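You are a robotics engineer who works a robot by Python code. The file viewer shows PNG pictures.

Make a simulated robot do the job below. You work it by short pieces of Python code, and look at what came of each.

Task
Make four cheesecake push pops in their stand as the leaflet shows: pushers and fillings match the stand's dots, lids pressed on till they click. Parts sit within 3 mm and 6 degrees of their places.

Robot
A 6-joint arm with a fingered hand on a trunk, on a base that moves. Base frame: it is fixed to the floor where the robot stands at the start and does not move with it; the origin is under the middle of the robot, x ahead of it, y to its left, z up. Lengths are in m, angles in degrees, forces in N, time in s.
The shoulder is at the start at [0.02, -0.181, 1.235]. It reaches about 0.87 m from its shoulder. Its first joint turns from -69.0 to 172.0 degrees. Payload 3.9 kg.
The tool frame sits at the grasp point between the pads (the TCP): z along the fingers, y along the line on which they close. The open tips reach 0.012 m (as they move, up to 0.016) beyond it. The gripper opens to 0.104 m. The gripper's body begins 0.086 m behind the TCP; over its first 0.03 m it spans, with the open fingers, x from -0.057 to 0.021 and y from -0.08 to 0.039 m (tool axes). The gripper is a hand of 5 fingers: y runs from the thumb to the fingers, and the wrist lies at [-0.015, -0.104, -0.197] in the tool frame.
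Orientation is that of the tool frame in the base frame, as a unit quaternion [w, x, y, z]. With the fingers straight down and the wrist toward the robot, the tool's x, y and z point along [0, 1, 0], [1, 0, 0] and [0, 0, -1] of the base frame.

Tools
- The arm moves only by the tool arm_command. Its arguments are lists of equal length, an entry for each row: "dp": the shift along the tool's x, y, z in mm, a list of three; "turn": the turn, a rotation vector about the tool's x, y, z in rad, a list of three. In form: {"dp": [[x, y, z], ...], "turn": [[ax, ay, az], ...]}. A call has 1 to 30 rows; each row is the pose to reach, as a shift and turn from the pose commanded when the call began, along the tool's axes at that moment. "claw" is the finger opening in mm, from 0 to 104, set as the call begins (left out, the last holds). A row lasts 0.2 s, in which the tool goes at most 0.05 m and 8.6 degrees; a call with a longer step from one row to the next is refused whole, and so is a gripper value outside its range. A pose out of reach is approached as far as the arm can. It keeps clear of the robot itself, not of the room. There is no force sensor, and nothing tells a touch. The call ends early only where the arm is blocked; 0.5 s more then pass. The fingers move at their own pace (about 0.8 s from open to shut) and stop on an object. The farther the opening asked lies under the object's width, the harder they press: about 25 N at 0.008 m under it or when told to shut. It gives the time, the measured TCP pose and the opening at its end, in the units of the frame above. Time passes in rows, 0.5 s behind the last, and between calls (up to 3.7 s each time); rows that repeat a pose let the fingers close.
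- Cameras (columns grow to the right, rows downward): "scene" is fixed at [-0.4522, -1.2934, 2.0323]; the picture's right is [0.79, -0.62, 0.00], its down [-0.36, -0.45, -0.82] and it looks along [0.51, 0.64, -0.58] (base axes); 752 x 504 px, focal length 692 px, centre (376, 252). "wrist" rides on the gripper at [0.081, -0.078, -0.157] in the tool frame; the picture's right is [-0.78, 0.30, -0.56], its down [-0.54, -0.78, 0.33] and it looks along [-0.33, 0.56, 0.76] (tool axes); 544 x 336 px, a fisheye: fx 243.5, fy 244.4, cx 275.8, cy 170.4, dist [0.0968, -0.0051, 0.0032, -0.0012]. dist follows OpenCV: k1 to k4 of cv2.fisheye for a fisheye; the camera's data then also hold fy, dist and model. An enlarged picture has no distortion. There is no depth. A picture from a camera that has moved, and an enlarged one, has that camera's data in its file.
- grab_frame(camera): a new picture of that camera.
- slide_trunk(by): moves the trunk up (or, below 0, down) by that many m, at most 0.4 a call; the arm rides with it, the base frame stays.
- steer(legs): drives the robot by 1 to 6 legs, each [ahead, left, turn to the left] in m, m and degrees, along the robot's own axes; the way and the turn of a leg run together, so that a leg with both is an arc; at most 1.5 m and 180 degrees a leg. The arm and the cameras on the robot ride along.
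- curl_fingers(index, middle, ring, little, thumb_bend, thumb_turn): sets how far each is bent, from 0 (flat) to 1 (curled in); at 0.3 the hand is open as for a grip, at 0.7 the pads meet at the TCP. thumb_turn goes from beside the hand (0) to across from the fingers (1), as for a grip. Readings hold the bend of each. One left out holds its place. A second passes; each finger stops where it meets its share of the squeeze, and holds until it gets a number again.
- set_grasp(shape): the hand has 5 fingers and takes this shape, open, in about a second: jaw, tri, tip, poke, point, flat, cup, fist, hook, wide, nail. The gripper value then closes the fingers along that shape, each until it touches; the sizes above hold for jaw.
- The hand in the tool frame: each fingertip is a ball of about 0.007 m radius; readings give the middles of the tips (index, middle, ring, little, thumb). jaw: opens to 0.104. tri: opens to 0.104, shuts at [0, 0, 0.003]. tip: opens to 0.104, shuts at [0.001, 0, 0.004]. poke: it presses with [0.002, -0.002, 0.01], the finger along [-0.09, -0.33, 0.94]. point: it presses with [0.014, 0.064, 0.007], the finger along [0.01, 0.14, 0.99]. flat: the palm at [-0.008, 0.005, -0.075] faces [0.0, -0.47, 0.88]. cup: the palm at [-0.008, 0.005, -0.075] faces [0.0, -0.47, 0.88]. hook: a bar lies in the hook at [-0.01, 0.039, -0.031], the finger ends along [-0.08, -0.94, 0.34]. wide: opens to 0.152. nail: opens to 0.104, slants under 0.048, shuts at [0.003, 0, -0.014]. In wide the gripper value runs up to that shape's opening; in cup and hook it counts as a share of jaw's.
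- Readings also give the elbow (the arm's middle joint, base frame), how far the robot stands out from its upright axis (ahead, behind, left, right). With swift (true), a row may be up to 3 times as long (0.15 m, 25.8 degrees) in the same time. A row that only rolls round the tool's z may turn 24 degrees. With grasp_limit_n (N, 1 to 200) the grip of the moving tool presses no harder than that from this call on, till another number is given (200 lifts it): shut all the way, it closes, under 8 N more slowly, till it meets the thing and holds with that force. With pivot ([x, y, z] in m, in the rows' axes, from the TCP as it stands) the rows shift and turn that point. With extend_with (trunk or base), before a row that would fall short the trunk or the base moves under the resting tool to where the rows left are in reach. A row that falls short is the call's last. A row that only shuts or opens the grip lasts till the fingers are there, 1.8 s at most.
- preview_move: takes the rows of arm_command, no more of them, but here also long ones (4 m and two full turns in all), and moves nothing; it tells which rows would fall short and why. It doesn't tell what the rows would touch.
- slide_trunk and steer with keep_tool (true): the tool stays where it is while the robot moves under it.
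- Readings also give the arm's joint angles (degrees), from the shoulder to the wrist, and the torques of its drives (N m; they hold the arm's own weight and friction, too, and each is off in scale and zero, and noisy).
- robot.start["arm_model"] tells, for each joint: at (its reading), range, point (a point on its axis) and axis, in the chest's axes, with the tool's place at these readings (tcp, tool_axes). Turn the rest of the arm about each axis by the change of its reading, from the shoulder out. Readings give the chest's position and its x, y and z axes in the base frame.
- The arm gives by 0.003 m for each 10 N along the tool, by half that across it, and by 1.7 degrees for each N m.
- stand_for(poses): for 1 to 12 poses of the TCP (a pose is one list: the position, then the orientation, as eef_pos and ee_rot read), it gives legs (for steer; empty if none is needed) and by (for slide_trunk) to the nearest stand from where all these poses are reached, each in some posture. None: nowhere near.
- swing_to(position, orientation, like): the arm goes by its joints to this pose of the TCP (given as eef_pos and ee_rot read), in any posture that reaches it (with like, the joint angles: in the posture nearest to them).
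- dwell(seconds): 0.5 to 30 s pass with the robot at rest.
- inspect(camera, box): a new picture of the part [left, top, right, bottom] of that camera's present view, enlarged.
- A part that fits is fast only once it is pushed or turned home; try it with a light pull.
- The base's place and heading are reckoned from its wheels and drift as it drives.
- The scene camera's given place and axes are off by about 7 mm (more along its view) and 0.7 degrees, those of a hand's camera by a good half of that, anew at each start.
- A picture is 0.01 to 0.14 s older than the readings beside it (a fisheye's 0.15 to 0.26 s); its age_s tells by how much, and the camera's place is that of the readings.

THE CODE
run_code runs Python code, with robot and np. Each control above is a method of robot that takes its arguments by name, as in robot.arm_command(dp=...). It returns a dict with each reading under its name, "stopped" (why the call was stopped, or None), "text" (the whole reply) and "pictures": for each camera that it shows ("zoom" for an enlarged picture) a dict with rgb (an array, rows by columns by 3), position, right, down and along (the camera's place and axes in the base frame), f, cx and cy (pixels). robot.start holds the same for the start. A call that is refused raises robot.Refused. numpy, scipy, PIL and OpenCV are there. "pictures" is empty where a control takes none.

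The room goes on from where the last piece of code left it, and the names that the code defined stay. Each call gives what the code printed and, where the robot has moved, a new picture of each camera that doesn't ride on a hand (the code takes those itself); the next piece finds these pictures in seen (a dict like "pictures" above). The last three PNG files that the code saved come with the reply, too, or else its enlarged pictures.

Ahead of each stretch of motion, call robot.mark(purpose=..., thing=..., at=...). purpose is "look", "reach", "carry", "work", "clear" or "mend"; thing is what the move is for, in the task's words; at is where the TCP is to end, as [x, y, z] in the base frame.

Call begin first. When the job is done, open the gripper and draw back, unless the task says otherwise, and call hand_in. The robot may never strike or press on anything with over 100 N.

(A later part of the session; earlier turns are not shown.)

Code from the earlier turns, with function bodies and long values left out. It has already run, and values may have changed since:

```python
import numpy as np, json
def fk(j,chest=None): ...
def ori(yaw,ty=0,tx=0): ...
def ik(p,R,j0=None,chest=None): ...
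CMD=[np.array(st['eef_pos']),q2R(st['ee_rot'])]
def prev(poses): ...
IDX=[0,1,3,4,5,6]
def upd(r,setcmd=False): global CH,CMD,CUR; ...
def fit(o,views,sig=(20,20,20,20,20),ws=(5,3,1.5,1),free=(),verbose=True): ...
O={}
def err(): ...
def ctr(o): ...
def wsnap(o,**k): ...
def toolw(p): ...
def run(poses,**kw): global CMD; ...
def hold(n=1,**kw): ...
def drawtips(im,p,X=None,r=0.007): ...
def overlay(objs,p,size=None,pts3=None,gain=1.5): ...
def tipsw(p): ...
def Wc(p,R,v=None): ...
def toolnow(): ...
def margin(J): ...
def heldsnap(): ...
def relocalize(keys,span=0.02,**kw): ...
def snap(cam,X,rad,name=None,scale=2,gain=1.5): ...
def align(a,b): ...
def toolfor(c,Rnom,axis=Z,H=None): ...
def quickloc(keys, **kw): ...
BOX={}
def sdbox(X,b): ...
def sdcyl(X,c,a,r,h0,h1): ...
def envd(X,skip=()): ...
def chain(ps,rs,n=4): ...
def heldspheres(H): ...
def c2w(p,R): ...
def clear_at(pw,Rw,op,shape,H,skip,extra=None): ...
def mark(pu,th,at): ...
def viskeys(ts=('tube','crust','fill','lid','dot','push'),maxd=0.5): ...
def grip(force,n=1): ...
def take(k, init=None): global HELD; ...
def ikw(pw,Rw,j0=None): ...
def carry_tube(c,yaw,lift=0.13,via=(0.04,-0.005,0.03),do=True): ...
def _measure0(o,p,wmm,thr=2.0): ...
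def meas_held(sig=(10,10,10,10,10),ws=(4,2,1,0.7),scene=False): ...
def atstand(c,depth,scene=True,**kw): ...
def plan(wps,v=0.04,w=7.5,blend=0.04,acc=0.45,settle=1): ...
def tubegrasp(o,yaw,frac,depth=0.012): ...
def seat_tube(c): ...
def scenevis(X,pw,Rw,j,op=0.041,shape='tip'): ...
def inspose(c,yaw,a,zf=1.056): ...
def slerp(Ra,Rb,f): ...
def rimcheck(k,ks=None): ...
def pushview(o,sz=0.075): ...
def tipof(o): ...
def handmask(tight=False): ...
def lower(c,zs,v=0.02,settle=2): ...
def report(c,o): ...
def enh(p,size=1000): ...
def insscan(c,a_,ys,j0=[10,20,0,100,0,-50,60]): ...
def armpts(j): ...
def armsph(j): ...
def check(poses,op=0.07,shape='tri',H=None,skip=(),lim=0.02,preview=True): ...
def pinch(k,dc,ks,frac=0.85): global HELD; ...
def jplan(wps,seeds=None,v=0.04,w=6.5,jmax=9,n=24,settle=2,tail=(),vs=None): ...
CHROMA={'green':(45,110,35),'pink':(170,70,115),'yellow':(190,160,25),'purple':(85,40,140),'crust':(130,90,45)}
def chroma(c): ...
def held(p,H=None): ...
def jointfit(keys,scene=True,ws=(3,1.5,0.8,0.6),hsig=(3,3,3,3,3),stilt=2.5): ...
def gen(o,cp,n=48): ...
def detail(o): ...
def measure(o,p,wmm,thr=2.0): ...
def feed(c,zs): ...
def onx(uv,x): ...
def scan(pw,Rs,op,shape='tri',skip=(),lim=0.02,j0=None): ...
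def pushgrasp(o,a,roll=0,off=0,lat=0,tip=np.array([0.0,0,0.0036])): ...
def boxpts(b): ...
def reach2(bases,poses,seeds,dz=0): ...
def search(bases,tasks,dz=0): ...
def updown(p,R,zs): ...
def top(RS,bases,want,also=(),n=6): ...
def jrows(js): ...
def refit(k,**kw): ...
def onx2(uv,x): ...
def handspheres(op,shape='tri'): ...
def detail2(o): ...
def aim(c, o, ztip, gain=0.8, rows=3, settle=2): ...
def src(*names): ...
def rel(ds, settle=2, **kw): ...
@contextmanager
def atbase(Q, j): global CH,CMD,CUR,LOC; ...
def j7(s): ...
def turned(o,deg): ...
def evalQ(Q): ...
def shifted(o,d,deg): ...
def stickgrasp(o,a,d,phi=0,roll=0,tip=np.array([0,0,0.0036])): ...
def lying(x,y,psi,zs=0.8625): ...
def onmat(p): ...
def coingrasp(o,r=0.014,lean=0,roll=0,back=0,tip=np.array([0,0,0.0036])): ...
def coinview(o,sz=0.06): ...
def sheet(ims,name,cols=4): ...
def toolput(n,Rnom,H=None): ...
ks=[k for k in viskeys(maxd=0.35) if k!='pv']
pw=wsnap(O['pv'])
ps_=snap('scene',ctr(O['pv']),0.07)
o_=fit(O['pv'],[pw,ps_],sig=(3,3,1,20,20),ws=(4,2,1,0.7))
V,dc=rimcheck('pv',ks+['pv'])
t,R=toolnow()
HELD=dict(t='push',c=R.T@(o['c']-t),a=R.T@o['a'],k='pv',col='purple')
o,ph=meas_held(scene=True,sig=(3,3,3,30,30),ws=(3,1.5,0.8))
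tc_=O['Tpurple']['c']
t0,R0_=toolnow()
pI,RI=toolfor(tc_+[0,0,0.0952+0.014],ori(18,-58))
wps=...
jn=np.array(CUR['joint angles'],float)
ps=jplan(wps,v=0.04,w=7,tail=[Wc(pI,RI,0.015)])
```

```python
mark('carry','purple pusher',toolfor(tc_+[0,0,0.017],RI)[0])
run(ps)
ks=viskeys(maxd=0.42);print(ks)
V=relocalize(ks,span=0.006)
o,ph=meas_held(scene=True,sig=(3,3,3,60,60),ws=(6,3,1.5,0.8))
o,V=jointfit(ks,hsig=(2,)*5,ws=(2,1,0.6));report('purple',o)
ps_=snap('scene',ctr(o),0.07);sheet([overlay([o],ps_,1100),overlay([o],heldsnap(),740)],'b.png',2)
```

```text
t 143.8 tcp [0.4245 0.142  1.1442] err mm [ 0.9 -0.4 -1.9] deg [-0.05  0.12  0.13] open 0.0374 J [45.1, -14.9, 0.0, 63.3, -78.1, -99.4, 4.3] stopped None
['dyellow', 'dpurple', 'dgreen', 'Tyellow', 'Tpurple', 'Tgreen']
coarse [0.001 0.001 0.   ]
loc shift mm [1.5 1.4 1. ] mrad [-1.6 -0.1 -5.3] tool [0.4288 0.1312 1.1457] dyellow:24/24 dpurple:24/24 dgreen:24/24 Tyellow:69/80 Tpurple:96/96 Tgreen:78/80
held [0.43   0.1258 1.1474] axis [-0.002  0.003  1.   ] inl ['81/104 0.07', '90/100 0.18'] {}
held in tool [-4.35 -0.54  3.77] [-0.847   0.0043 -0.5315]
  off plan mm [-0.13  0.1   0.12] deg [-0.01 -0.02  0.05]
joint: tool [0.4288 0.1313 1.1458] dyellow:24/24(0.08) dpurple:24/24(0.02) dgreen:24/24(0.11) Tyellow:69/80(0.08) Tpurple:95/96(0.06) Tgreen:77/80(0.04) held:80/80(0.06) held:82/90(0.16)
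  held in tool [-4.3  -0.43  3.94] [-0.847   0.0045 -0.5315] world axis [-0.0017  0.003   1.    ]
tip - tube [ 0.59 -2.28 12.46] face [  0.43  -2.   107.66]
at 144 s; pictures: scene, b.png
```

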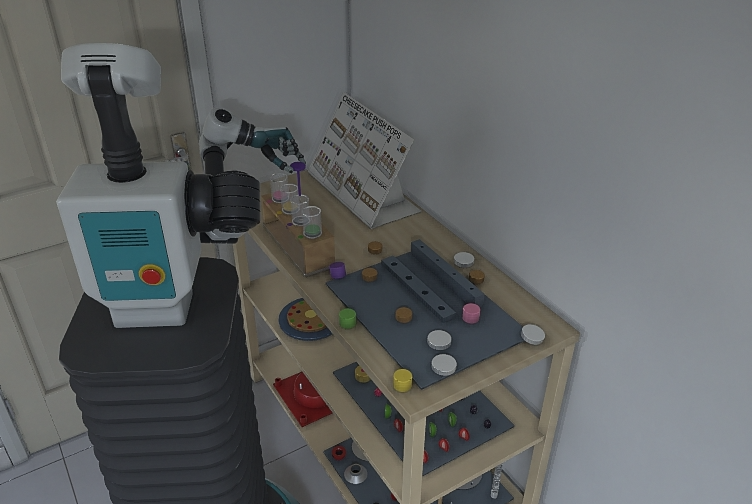

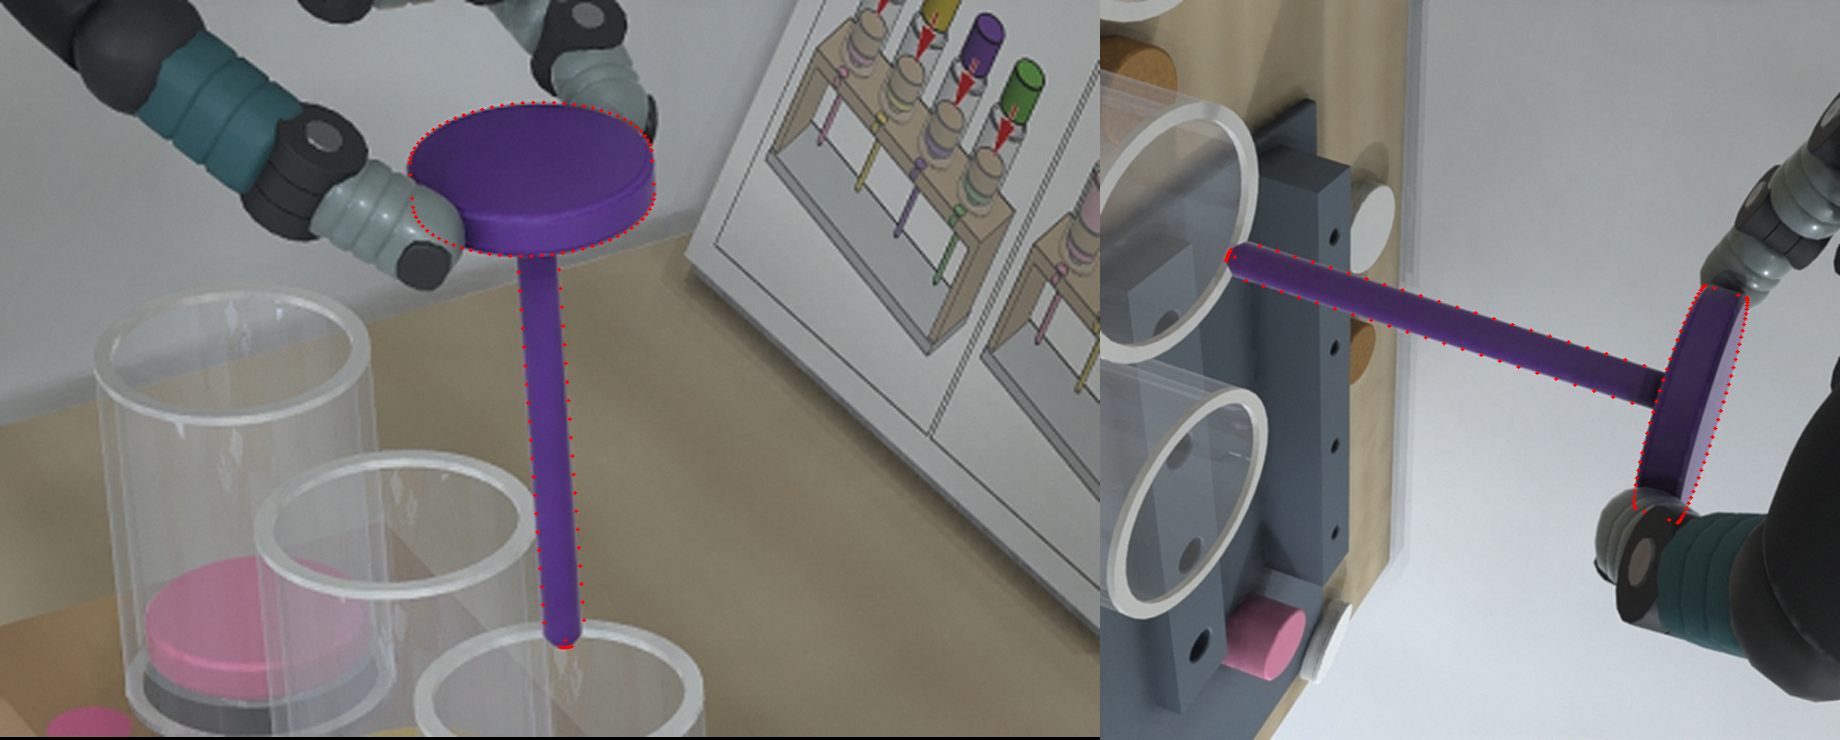

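```python
Rn=toolnow()[1]
ps=plan([Wc(*toolfor(np.r_[tc_[:2],tc_[2]+z],Rn)) for z in(0.09,0.034)],v=0.022,settle=2,blend=0.01);check(ps,0.04,'tip',H=HELD,skip=('Tpurple',),lim=0.02)
run(ps)
ks=viskeys(maxd=0.42);o,V=jointfit(ks,hsig=(1.5,)*5,ws=(2,1,0.6));report('purple',o);detail2(o)
```

```text
rows 7 ik err 0.0 margin 8 max step [1. 0. 2. 0. 1. 3.] end [ 41. -14.  57. -76. -96.  14.]
  near: {'stand': '10mm held r4'}
   every row is in reach
t 145.3 tcp [0.4245 0.1439 1.0705] err mm [ 1.4 -0.5 -1.9] deg [-0.21  0.21  0.11] open 0.0374 J [40.6, -14.2, 0.0, 56.8, -76.6, -95.7, 14.6] stopped None
  off plan mm [ 0.7   0.52 -0.24] deg [-0.14 -0.12 -0.1 ]
joint: tool [0.429  0.1339 1.0719] dyellow:24/24(0.10) dpurple:24/24(0.07) dgreen:24/24(0.02) Tyellow:74/75(0.07) Tpurple:89/91(0.11) Tgreen:77/80(0.11) held:70/70(0.07) held:83/87(0.20)
  held in tool [-4.43 -0.43  3.89] [-0.8475  0.0026 -0.5308] world axis [-0.0037  0.0013  1.    ]
tip - tube [  1.04   0.39 -61.28] face [ 0.69  0.51 33.92]
at 145 s; pictures: scene, a.png
```

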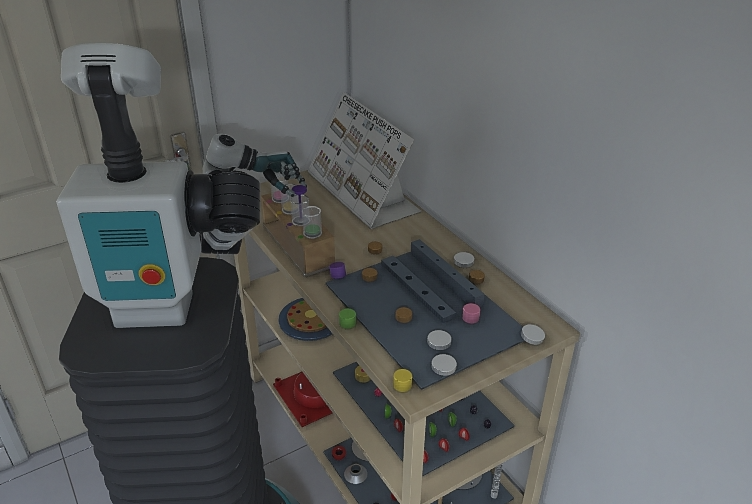

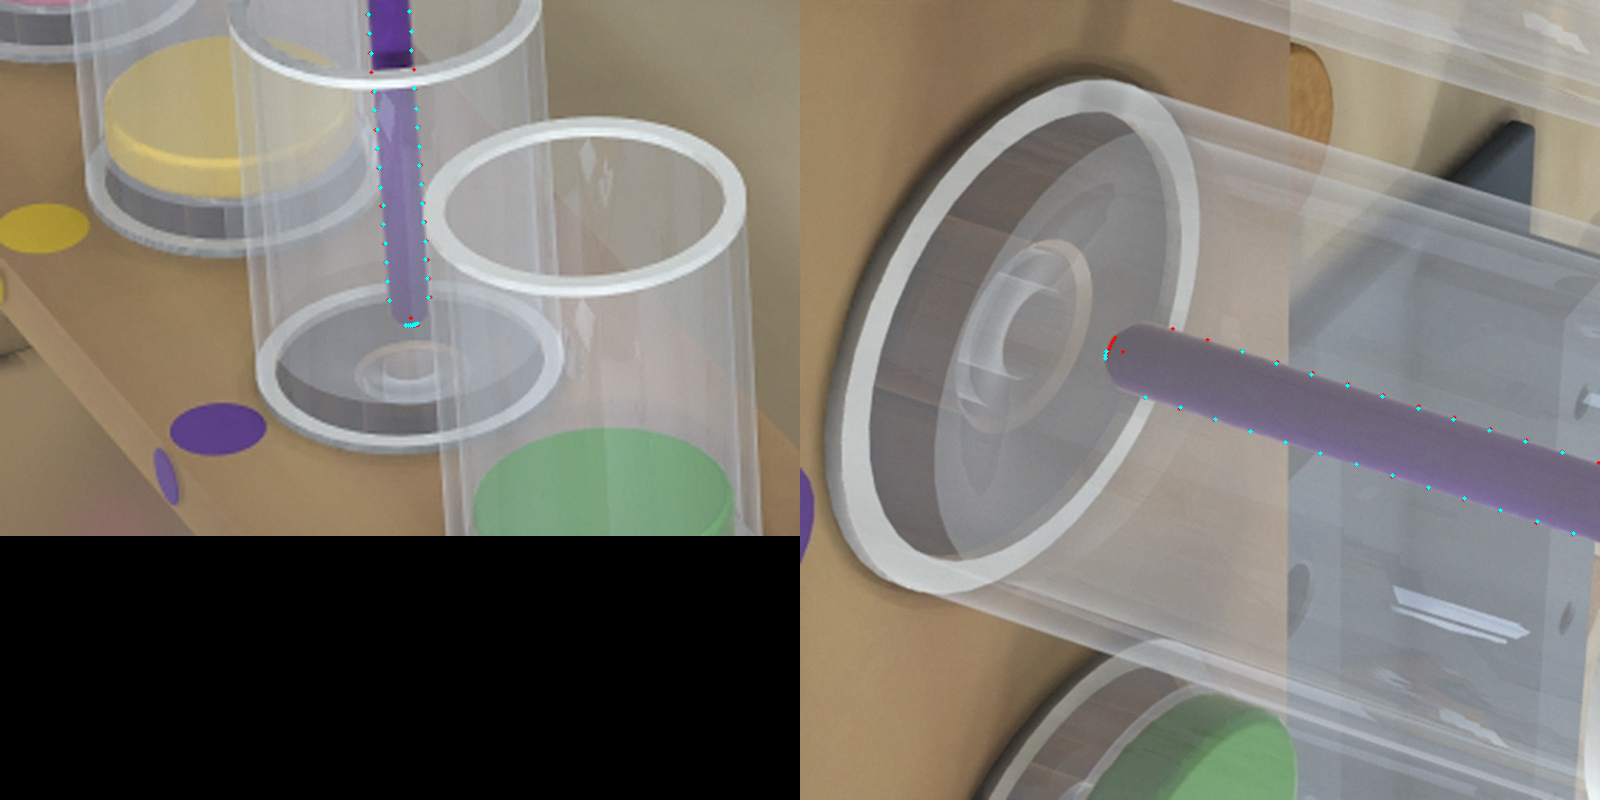

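```python
rel([[-0.0005,-0.0002,-0.003],[-0.0006,-0.0003,-0.006],[-0.0006,-0.0003,-0.0095],[-0.0006,-0.0003,-0.013],[-0.0006,-0.0003,-0.0165]])
o,V=jointfit(ks,hsig=(1.5,)*5,ws=(2,1,0.6));report('purple',o);detail2(o)
```

```text
t 147.0 tcp [0.4236 0.1443 1.0543] err mm [ 1.   0.2 -1.6] deg [-0.21  0.21  0.11] open 0.0374 J [39.7, -14.1, 0.0, 55.4, -76.4, -94.9, 16.8] stopped None
  off plan mm [-0.28 -0.13  0.67] deg [-0.   -0.06  0.01]
joint: tool [0.4282 0.1334 1.0561] dyellow:24/24(0.10) dpurple:24/24(0.07) dgreen:24/24(0.02) Tyellow:74/78(0.08) Tpurple:88/91(0.10) Tgreen:68/71(0.07) held:63/63(0.10) held:72/75(0.14)
  held in tool [-4.33 -0.35  4.02] [-0.8478  0.0046 -0.5303] world axis [-0.0024  0.0013  1.    ]
tip - tube [  0.17  -0.1  -77.27] face [-0.07  0.02 17.93]
at 147 s; pictures: scene, a.png
```

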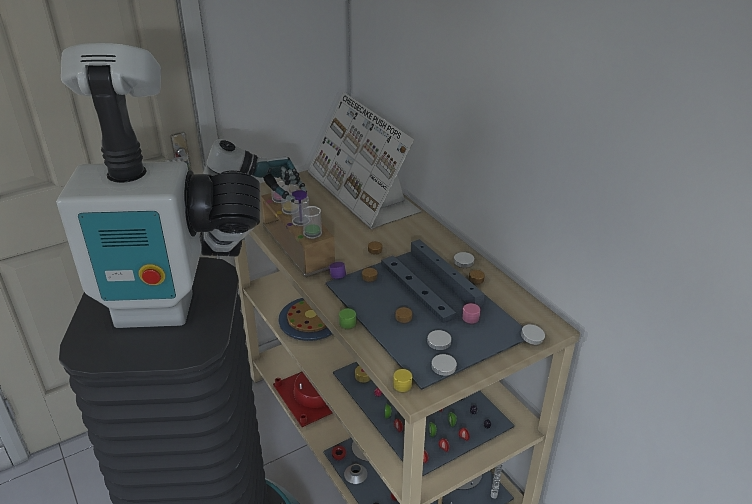

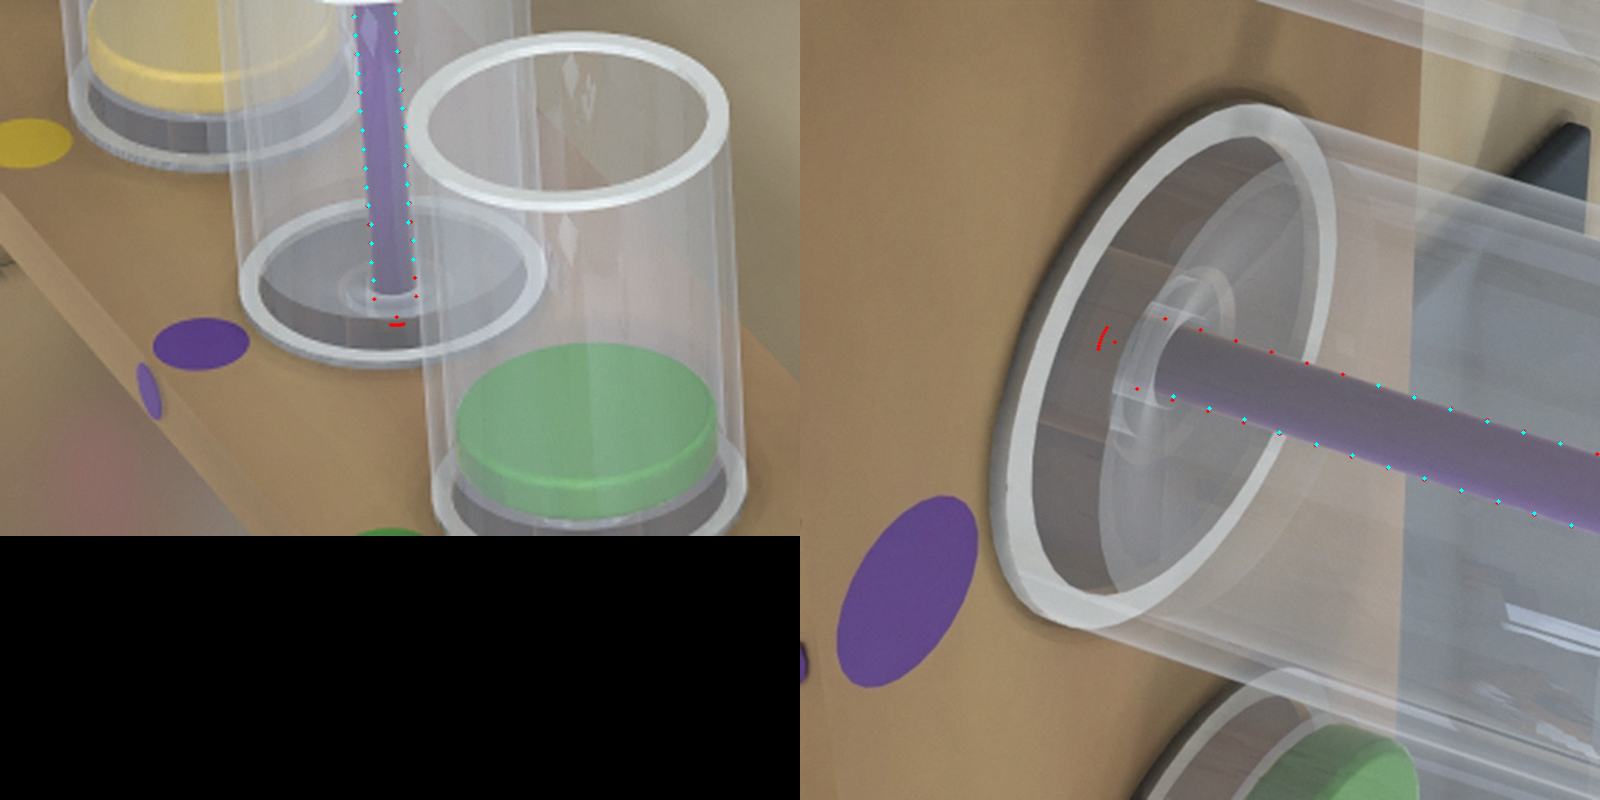

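```python
mark('clear','purple pusher',toolnow()[0])
hold(2,claw=54);HELD=None
V=quickloc(ks)
p1=snap('scene',O['Tpurple']['c']+[0,0.03,-0.05],0.1);p2=snap('wrist',O['Tpurple']['c']-[0,0,0.06],0.1)
sheet([enh(p1,1100),enh(p2,740)],'a.png',2)
pl=snap('scene',BOX['leaflet'][0],0.17);sheet([enh(pl,1800)],'b.png')
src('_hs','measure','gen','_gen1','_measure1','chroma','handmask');print(CHROMA)
```

```text
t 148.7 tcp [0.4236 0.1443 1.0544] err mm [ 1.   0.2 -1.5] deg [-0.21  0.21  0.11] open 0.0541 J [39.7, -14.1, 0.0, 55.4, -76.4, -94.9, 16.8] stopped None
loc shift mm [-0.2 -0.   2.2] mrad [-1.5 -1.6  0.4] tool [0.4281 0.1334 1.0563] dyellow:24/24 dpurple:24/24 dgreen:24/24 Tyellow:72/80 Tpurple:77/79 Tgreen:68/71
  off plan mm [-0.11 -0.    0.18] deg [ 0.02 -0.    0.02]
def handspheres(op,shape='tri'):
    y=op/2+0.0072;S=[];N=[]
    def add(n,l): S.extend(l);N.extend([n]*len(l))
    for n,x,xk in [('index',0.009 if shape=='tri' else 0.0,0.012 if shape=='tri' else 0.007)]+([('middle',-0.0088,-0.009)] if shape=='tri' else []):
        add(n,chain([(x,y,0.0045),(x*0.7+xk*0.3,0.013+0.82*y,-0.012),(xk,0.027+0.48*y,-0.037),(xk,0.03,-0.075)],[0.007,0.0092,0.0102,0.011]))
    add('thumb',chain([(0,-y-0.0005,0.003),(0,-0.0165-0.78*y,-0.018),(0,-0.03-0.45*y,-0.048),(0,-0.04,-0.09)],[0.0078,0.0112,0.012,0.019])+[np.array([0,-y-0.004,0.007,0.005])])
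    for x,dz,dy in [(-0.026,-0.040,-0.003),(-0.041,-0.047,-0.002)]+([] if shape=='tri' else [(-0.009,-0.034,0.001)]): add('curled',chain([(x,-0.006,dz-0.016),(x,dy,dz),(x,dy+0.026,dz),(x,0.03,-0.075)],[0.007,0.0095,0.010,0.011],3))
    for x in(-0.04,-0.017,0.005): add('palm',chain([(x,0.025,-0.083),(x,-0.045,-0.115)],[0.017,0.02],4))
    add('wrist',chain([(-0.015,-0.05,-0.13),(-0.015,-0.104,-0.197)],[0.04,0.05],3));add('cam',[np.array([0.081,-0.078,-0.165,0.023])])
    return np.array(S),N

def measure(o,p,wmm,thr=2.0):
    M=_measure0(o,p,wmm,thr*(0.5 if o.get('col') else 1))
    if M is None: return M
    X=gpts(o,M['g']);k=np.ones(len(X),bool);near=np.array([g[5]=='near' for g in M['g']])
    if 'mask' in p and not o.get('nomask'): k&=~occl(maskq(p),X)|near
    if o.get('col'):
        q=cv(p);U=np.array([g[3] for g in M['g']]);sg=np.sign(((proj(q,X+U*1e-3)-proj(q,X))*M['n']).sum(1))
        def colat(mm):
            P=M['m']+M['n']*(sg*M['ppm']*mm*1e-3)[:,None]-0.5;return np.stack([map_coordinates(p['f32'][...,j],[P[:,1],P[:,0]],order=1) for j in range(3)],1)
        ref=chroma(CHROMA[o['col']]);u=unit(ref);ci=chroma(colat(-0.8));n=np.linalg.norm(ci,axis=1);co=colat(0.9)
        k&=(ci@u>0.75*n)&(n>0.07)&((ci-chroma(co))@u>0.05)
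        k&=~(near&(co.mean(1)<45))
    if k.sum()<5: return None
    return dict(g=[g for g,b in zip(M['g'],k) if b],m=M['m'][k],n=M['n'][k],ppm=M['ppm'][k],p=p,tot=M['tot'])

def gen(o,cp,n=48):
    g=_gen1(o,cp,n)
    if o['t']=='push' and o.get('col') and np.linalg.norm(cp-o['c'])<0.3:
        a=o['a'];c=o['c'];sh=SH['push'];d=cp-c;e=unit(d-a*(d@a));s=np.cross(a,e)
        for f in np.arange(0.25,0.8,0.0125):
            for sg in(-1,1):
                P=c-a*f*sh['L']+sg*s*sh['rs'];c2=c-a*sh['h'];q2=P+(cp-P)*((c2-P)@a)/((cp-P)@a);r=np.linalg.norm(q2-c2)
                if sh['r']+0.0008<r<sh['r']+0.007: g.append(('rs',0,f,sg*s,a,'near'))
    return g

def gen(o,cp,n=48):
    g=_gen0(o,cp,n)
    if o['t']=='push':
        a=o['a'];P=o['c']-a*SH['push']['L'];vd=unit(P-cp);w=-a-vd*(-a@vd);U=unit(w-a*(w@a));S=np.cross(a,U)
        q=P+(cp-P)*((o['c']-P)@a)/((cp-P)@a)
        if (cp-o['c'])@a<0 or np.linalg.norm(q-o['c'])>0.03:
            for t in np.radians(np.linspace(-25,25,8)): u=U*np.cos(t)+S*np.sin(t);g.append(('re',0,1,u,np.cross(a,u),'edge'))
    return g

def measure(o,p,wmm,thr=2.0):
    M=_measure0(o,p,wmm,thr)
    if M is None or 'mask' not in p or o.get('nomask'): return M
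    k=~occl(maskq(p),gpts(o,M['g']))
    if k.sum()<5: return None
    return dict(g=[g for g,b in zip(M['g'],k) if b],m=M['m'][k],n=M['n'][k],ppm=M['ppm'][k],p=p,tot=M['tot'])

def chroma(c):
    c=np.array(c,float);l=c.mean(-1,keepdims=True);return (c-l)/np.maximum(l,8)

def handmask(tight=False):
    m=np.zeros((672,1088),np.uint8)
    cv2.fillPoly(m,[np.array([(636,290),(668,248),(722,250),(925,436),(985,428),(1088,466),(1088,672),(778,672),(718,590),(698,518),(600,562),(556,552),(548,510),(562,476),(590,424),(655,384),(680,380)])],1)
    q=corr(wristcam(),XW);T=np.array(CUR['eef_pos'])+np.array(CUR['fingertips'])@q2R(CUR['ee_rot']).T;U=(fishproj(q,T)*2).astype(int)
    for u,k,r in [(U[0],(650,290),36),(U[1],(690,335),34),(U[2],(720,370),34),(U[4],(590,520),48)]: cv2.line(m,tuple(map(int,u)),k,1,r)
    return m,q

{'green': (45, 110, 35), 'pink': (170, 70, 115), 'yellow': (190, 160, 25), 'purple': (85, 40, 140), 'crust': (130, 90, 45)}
at 149 s; pictures: scene, a.png, b.png
```

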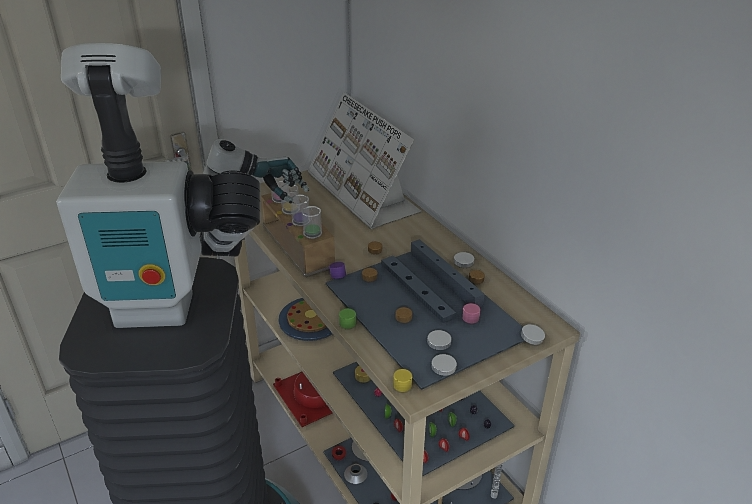

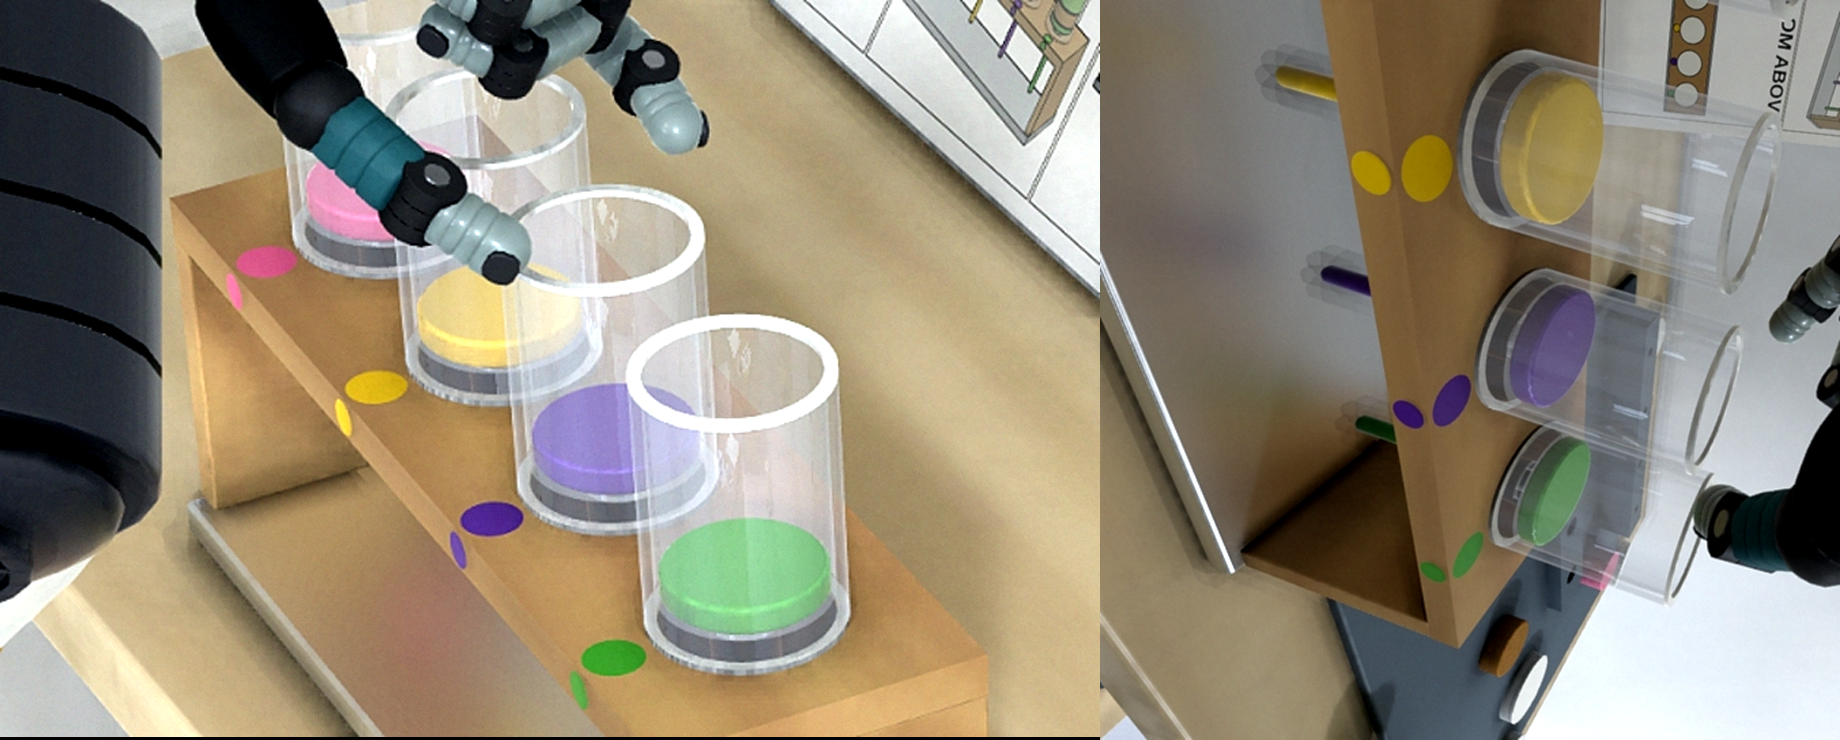

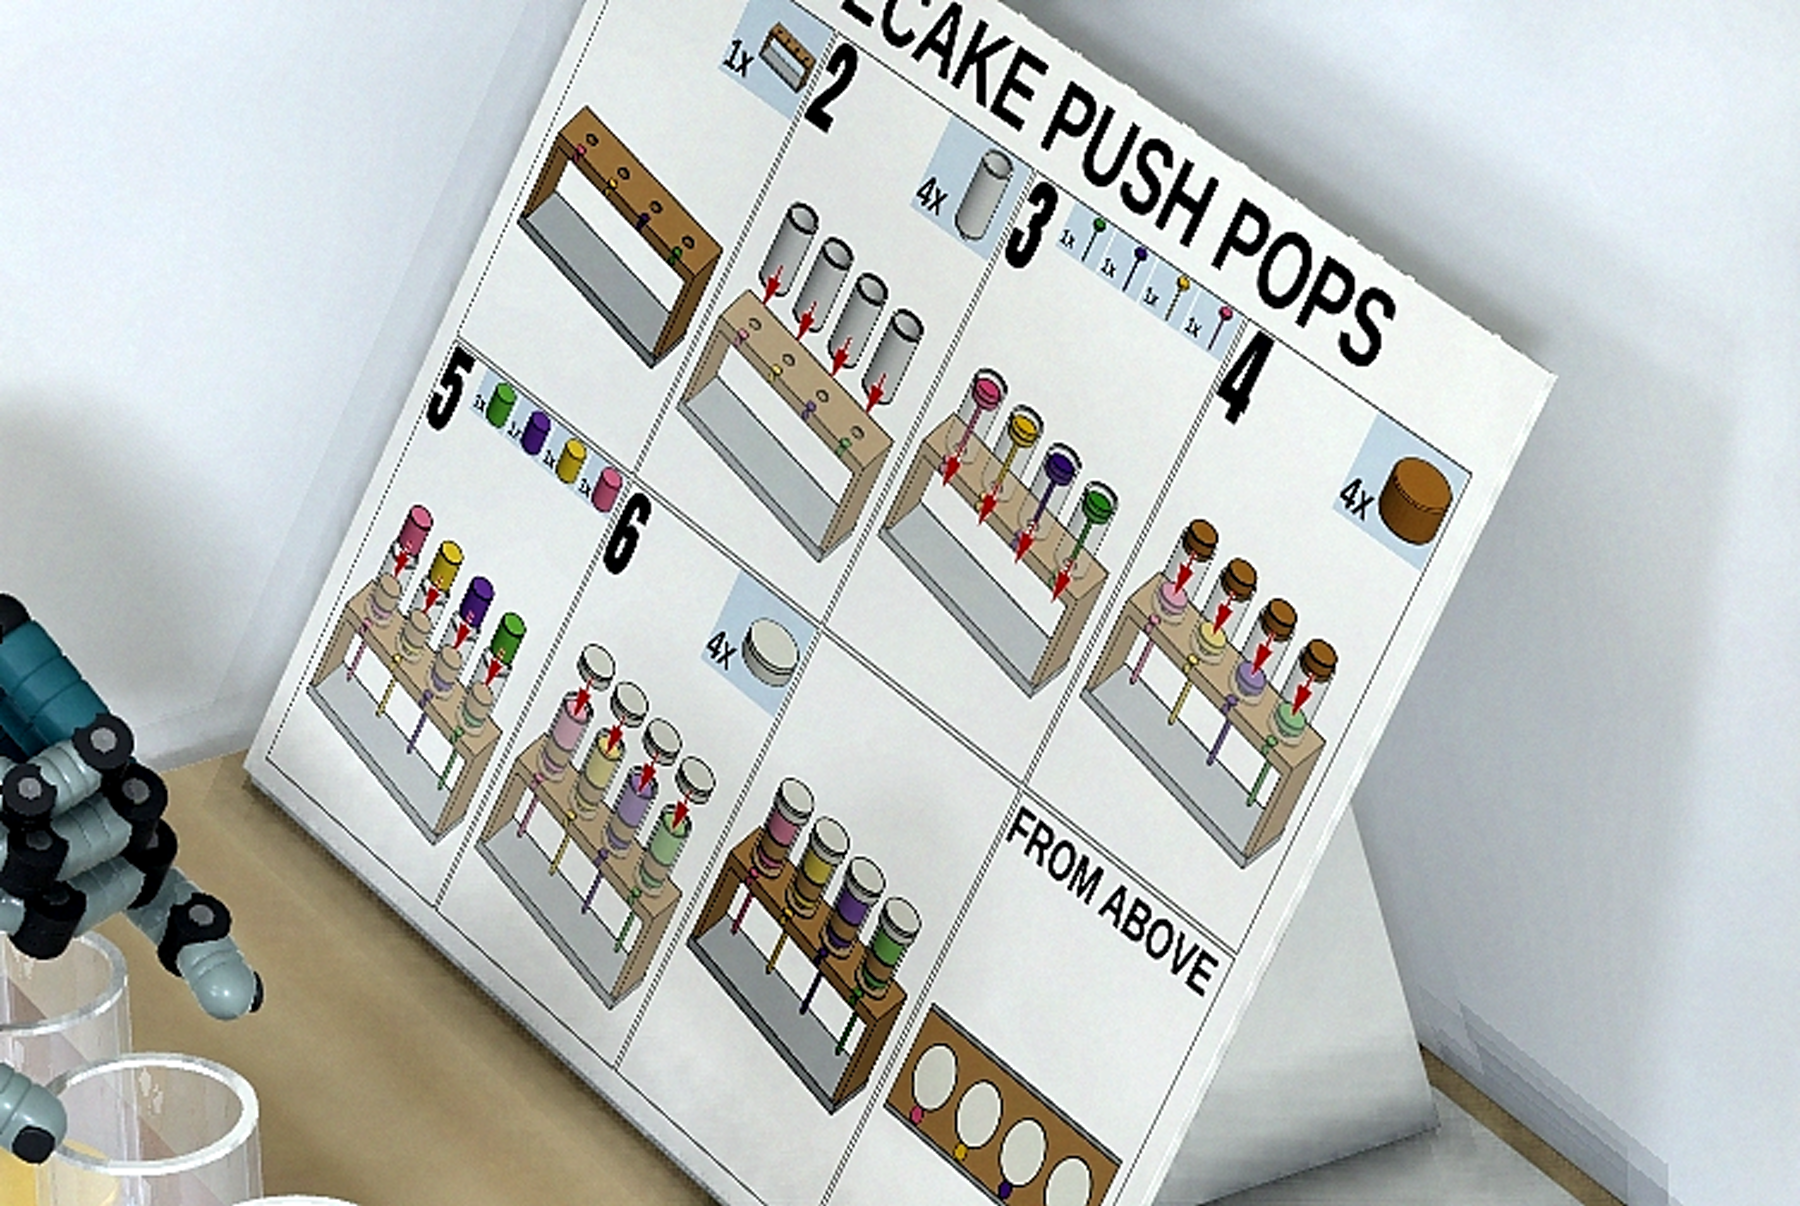

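```python
TZ=0.0038   # fingertip middles below the TCP in tri
def cylgrasp(o,yaw,below=0.004,yoff=0.0):
    R=ori(yaw);R=align(-R[:,2],o['a'])@R
    return o['c']-o['a']*below-R@[0,yoff,TZ],R
def placepose(c,yaw,h=0.016,below=0.004,gap=0.0):
    R=ori(yaw);return O['T'+c]['c']+[0,0,0.001+h-below+gap]-R@[0,0,TZ],R
def yawscan(name,f,ys,op,skip,H=None,sd=[15,25,80,-20,-70,30],up=0.08):
    for y in ys:
        p,R=f(y);best=None
        for s in (sd,[15,10,90,-30,-70,60],[10,45,80,50,-70,0]):
            j,e=ikw(p,R,j7(s));j2,e2=ikw(p+[0,0,up],R,j);J=np.array([j[IDX],j2[IDX]]);m=min(margin(J).min(),np.maximum(J[:,0]-8,J[:,1]-2).min()) if max(e,e2)<1 else -50
            if best is None or m>best[0]+0.5: best=(m,j)
        m,j=best
        if m<0: continue
        c=clear_at(p,R,op,'tri',H,skip,armsph(j));X=p+R@[0,0,0.012]
        print(name,y,'m%.0f'%m,np.round(j[IDX]).astype(int).tolist(),{k:'%.0f %s'%(v[0]*1e3,v[1]) for k,v in c.items() if v[0]<0.012},'vis',scenevis([X],p,R,j,0.04,'tri'))
for k in('c2','c3','c4'): yawscan(k,lambda y:cylgrasp(O[k],y),range(-30,106,15),0.056,(k,'table','mat'))
for c in('pink','yellow','purple','green'): yawscan(c,lambda y:placepose(c,y),range(-30,106,15),0.056,('T'+c,),up=0.04)
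```

```text
c2 -30 m9 [2, 22, 95, -14, -93, 83] {} vis [13.]
c2 -15 m17 [-3, 26, 100, -9, -85, 74] {} vis [18.]
c2 0 m28 [-9, 32, 103, -2, -75, 65] {} vis [14.]
c2 15 m26 [-14, 38, 105, 7, -65, 56] {} vis [9.]
c2 90 m15 [-11, 60, 93, 85, -50, -44] {} vis [-44.]
c2 105 m47 [-3, 56, 86, 89, -65, -63] {} vis [-53.]
c3 -30 m24 [32, 16, 52, -22, -77, 80] {'Tpurple': '-12 arm', 'Tgreen': '-37 arm'} vis [16.]
c3 -15 m19 [27, 18, 61, -17, -72, 67] {'Tpurple': '8 arm', 'Tgreen': '-36 arm'} vis [17.]
c3 0 m19 [22, 21, 67, -8, -66, 52] {'Tgreen': '-29 arm'} vis [14.]
c3 15 m23 [19, 25, 71, 2, -61, 37] {'Tgreen': '-6 arm'} vis [9.]
c3 30 m27 [18, 29, 73, 16, -57, 20] {} vis [2.]
c3 45 m30 [18, 32, 72, 31, -56, 0] {} vis [-7.]
c3 60 m33 [21, 35, 68, 45, -57, -21] {} vis [-5.]
c3 75 m34 [27, 36, 60, 57, -63, -43] {} vis [2.]
c3 90 m25 [37, 36, 45, 62, -71, -66] {} vis [10.]
c4 -30 m7 [32, 44, 27, 5, -49, 61] {'highbar': '10 thumb'} vis [17.]
c4 -15 m17 [23, 47, 37, 18, -45, 46] {'highbar': '7 thumb'} vis [15.]
c4 0 m19 [20, 50, 39, 34, -41, 25] {'highbar': '7 thumb'} vis [11.]
c4 15 m13 [24, 52, 33, 52, -39, -6] {'highbar': '10 thumb'} vis [5.]
pink -30 m6 [66, -11, 26, -41, -94, 93] {} vis [20.]
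pink -15 m11 [57, -11, 43, -42, -91, 74] {} vis [19.]
pink 0 m12 [52, -11, 55, -39, -87, 57] {} vis [16.]
pink 15 m13 [48, -10, 63, -32, -83, 41] {} vis [12.]
pink 30 m15 [46, -7, 69, -22, -82, 25] {} vis [6.]
pink 45 m19 [45, -4, 73, -10, -81, 10] {} vis [-1.]
pink 60 m22 [45, -1, 74, 3, -83, -4] {'Tyellow': '11 thumb'} vis [-8.]
pink 75 m26 [47, 3, 73, 15, -85, -18] {'Tyellow': '7 thumb'} vis [-10.]
pink 90 m23 [51, 5, 67, 26, -87, -33] {'Tyellow': '8 thumb'} vis [-29.]
pink 105 m20 [56, 7, 58, 34, -90, -48] {} vis [-46.]
yellow -30 m6 [48, -10, 61, -45, -105, 78] {} vis [20.]
yellow -15 m12 [44, -10, 70, -43, -99, 63] {} vis [19.]
yellow 0 m14 [40, -9, 78, -38, -94, 48] {} vis [16.]
yellow 15 m16 [37, -7, 84, -29, -91, 34] {} vis [12.]
yellow 30 m19 [36, -4, 89, -18, -90, 20] {} vis [6.]
yellow 45 m19 [35, 0, 93, -6, -90, 8] {} vis [-2.]
yellow 60 m18 [35, 4, 94, 8, -91, -4] {'Tpink': '9 index', 'Tpurple': '9 thumb'} vis [-9.]
yellow 75 m17 [36, 9, 92, 21, -93, -15] {'Tpink': '9 index', 'Tpurple': '5 thumb'} vis [-21.]
yellow 90 m15 [39, 12, 88, 33, -95, -28] {'Tpink': '9 middle', 'Tpurple': '6 thumb'} vis [-37.]
yellow 105 m12 [43, 14, 82, 42, -99, -41] {'Tpink': '10 middle', 'Tpurple': '10 thumb'} vis [-29.]
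purple -30 m1 [38, -8, 81, -47, -110, 69] {} vis [19.]
purple -15 m6 [34, -8, 88, -43, -104, 55] {} vis [19.]
purple 0 m10 [31, -6, 95, -36, -100, 42] {} vis [16.]
purple 15 m12 [28, -3, 101, -26, -98, 30] {} vis [11.]
purple 30 m12 [27, 1, 105, -13, -97, 19] {} vis [6.]
purple 45 m12 [26, 7, 108, 1, -97, 9] {'Tyellow': '10 index'} vis [-2.]
purple 60 m12 [25, 13, 109, 16, -96, 0] {'Tyellow': '7 index', 'Tgreen': '11 thumb'} vis [-8.]
purple 75 m13 [26, 19, 108, 31, -96, -9] {'Tyellow': '7 index', 'Tgreen': '7 thumb'} vis [-28.]
purple 90 m13 [28, 23, 104, 44, -97, -21] {'Tyellow': '7 middle', 'Tgreen': '7 thumb'} vis [-29.]
purple 105 m11 [32, 24, 99, 53, -100, -34] {'Tyellow': '7 middle', 'Tgreen': '11 thumb'} vis [-11.]
green -15 m1 [25, -3, 104, -40, -109, 50] {} vis [19.]
green 0 m3 [22, 0, 110, -31, -106, 39] {} vis [15.]
green 15 m4 [19, 4, 116, -19, -104, 29] {} vis [11.]
green 30 m5 [17, 11, 120, -4, -103, 23] {} vis [5.]
green 45 m9 [14, 19, 123, 13, -99, 17] {} vis [-3.]
green 60 m15 [13, 29, 123, 30, -94, 11] {'Tpurple': '9 index'} vis [-22.]
green 75 m21 [12, 37, 121, 45, -88, 2] {'Tpurple': '9 index'} vis [-14.]
green 90 m25 [14, 41, 117, 59, -87, -12] {'Tpurple': '9 middle'} vis [8.]
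green 105 m21 [18, 42, 111, 69, -91, -27] {'Tpurple': '9 middle'} vis [8.]
at 149 s; pictures: none, as the robot has not moved
```

```python
pG,RG=cylgrasp(O['c3'],45)
t0,R0_=toolnow()
wps=[Wc(t0+[0.004,0,0.04],R0_),Wc([0.54,0.06,1.06],slerp(R0_,RG,0.65)),Wc(pG+[0,0,0.07],RG)]
ps=jplan(wps,[None,None,j7([18,32,72,31,-56,0])],v=0.045,w=7.5,tail=[Wc(pG+[0,0,0.028],RG,0.025)],settle=0);check(ps,0.054,'tip',lim=0.04)
print({k:'%.0f %s'%(v[0]*1e3,v[1]) for k,v in clear_at(pG+[0,0,0.028],RG,0.104,'tri',None,()).items() if v[0]<0.03})
```

```text
rows 17 ik err 0.0 margin 9 max step [3. 5. 8. 9. 8. 4.] end [ 18.  34.  77.  31. -59.   3.]
  near: {'table': '32mm thumb r16', 'c3': '20mm index r16', 'Tyellow': '26mm index r0', 'Tpurple': '17mm thumb r0'}
   every row is in reach
{'lowbar': '29 thumb'}
at 149 s; pictures: scene
```

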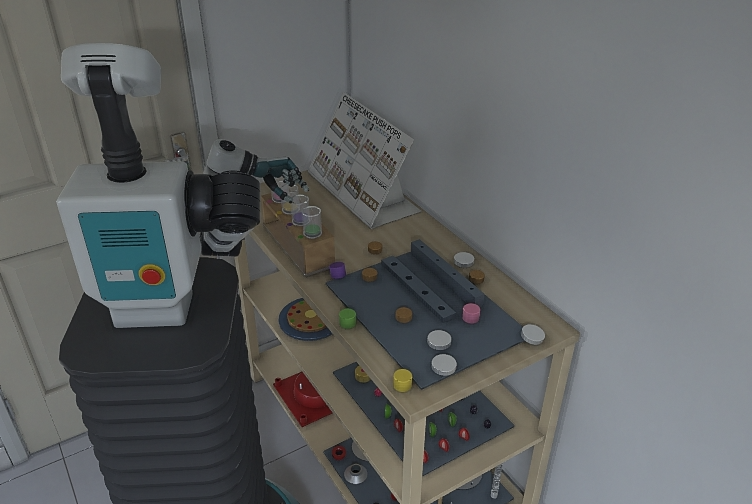

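```python
mark('reach','crust',pG)
run(ps);upd(robot.set_grasp(shape='tri'));err()
ks=viskeys(maxd=0.35);print(ks,CUR['fingertips'])
V=relocalize(ks,span=0.006)
def partview(o,sz=0.06):
    pw=snap('wrist',ctr(o),0.05);T=tipsw(pw)[[0,1,4]];t,R=toolw(pw)
    print('tips rel. top centre (tool x, y, down)',[np.round(R.T@(x-o['c'])*1e3,1).tolist() for x in T])
    ps_=snap('scene',ctr(o),sz);sheet([drawtips(overlay([o],ps_,1100),ps_,T),drawtips(overlay([o],pw,740),pw,T)],'b.png',2)
partview(O['c3'])
```

```text
t 152.6 tcp [0.5961 0.0162 0.9044] err mm [ 1.3  0.5 -2.2] deg [-0.34  0.06  0.33] open 0.0542 J [18.0, 33.8, 0.0, 77.0, 30.8, -60.1, 2.1] stopped None
t 153.5 tcp [0.5961 0.0165 0.9047] err mm [ 1.3  0.8 -1.9] deg [-0.34  0.06  0.33] open 0.0965 J [18.0, 33.8, 0.0, 77.0, 30.7, -60.1, 2.1] stopped None
['c3'] [[0.0073, 0.0534, 0.0041], [-0.0091, 0.0536, 0.0045], [-0.0248, -0.0064, -0.055], [-0.0357, -0.01, -0.0619], [0.0, -0.0596, 0.0021]]
coarse [-0.004 -0.001  0.   ]
loc shift mm [2.3 0.2 1.7] mrad [-0.  -0.5  0. ] tool [0.5991 0.0027 0.9057] c3:53/54
tips rel. top centre (tool x, y, down) [[7.0, 54.8, -22.6], [-9.4, 55.0, -22.2], [-0.3, -58.2, -24.6]]
at 154 s; pictures: scene, b.png
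```

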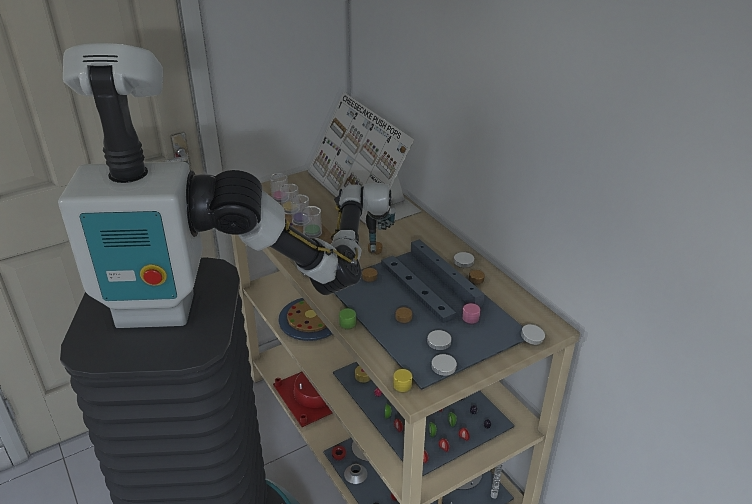

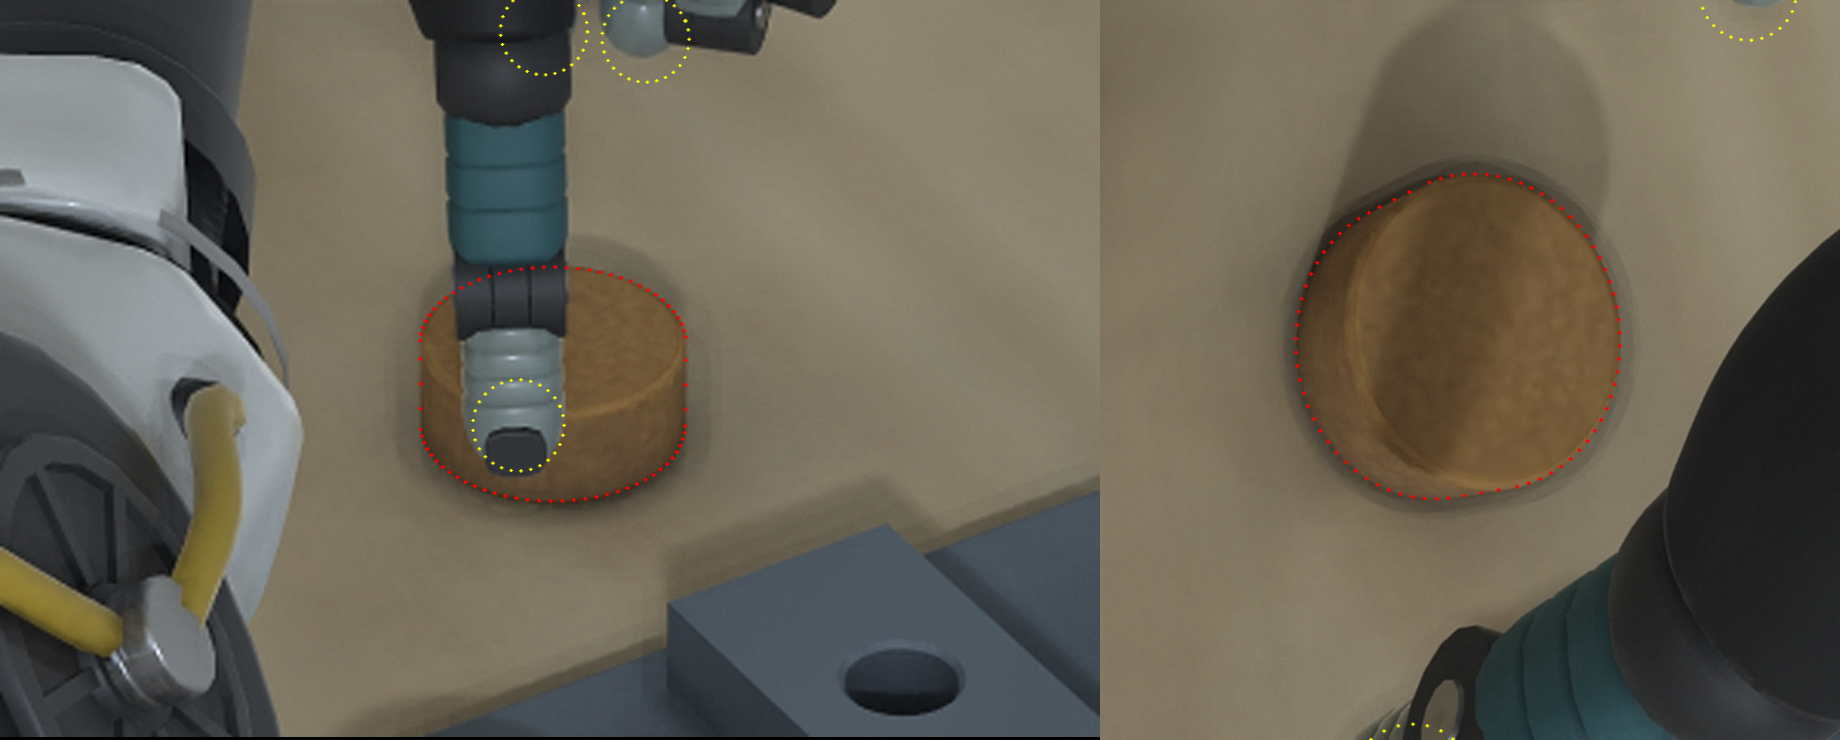

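```python
pG,RG=cylgrasp(O['c3'],45)
ps=plan([Wc(pG,RG)],v=0.012,settle=2);run(ps,claw=54,grasp_limit_n=20)
V=quickloc(['c3']);partview(O['c3'])
```

```text
t 157.7 tcp [0.5951 0.0143 0.8779] err mm [ 1.5 -0.6 -1.9] deg [-0.24  0.3   0.26] open 0.0527 J [17.9, 32.1, 0.0, 73.1, 29.8, -56.5, 0.8] stopped None
loc shift mm [-0.4 -0.4  1.7] mrad [-0.1 -0.5 -0. ] tool [0.5976 0.0013 0.8796] c3:46/48
  off plan mm [-0.3  -0.65  0.64] deg [ 0.09  0.21 -0.14]
tips rel. top centre (tool x, y, down) [[9.2, 32.4, 3.8], [-9.3, 32.4, 3.4], [-0.4, -34.7, 2.2]]
at 158 s; pictures: scene, b.png
```

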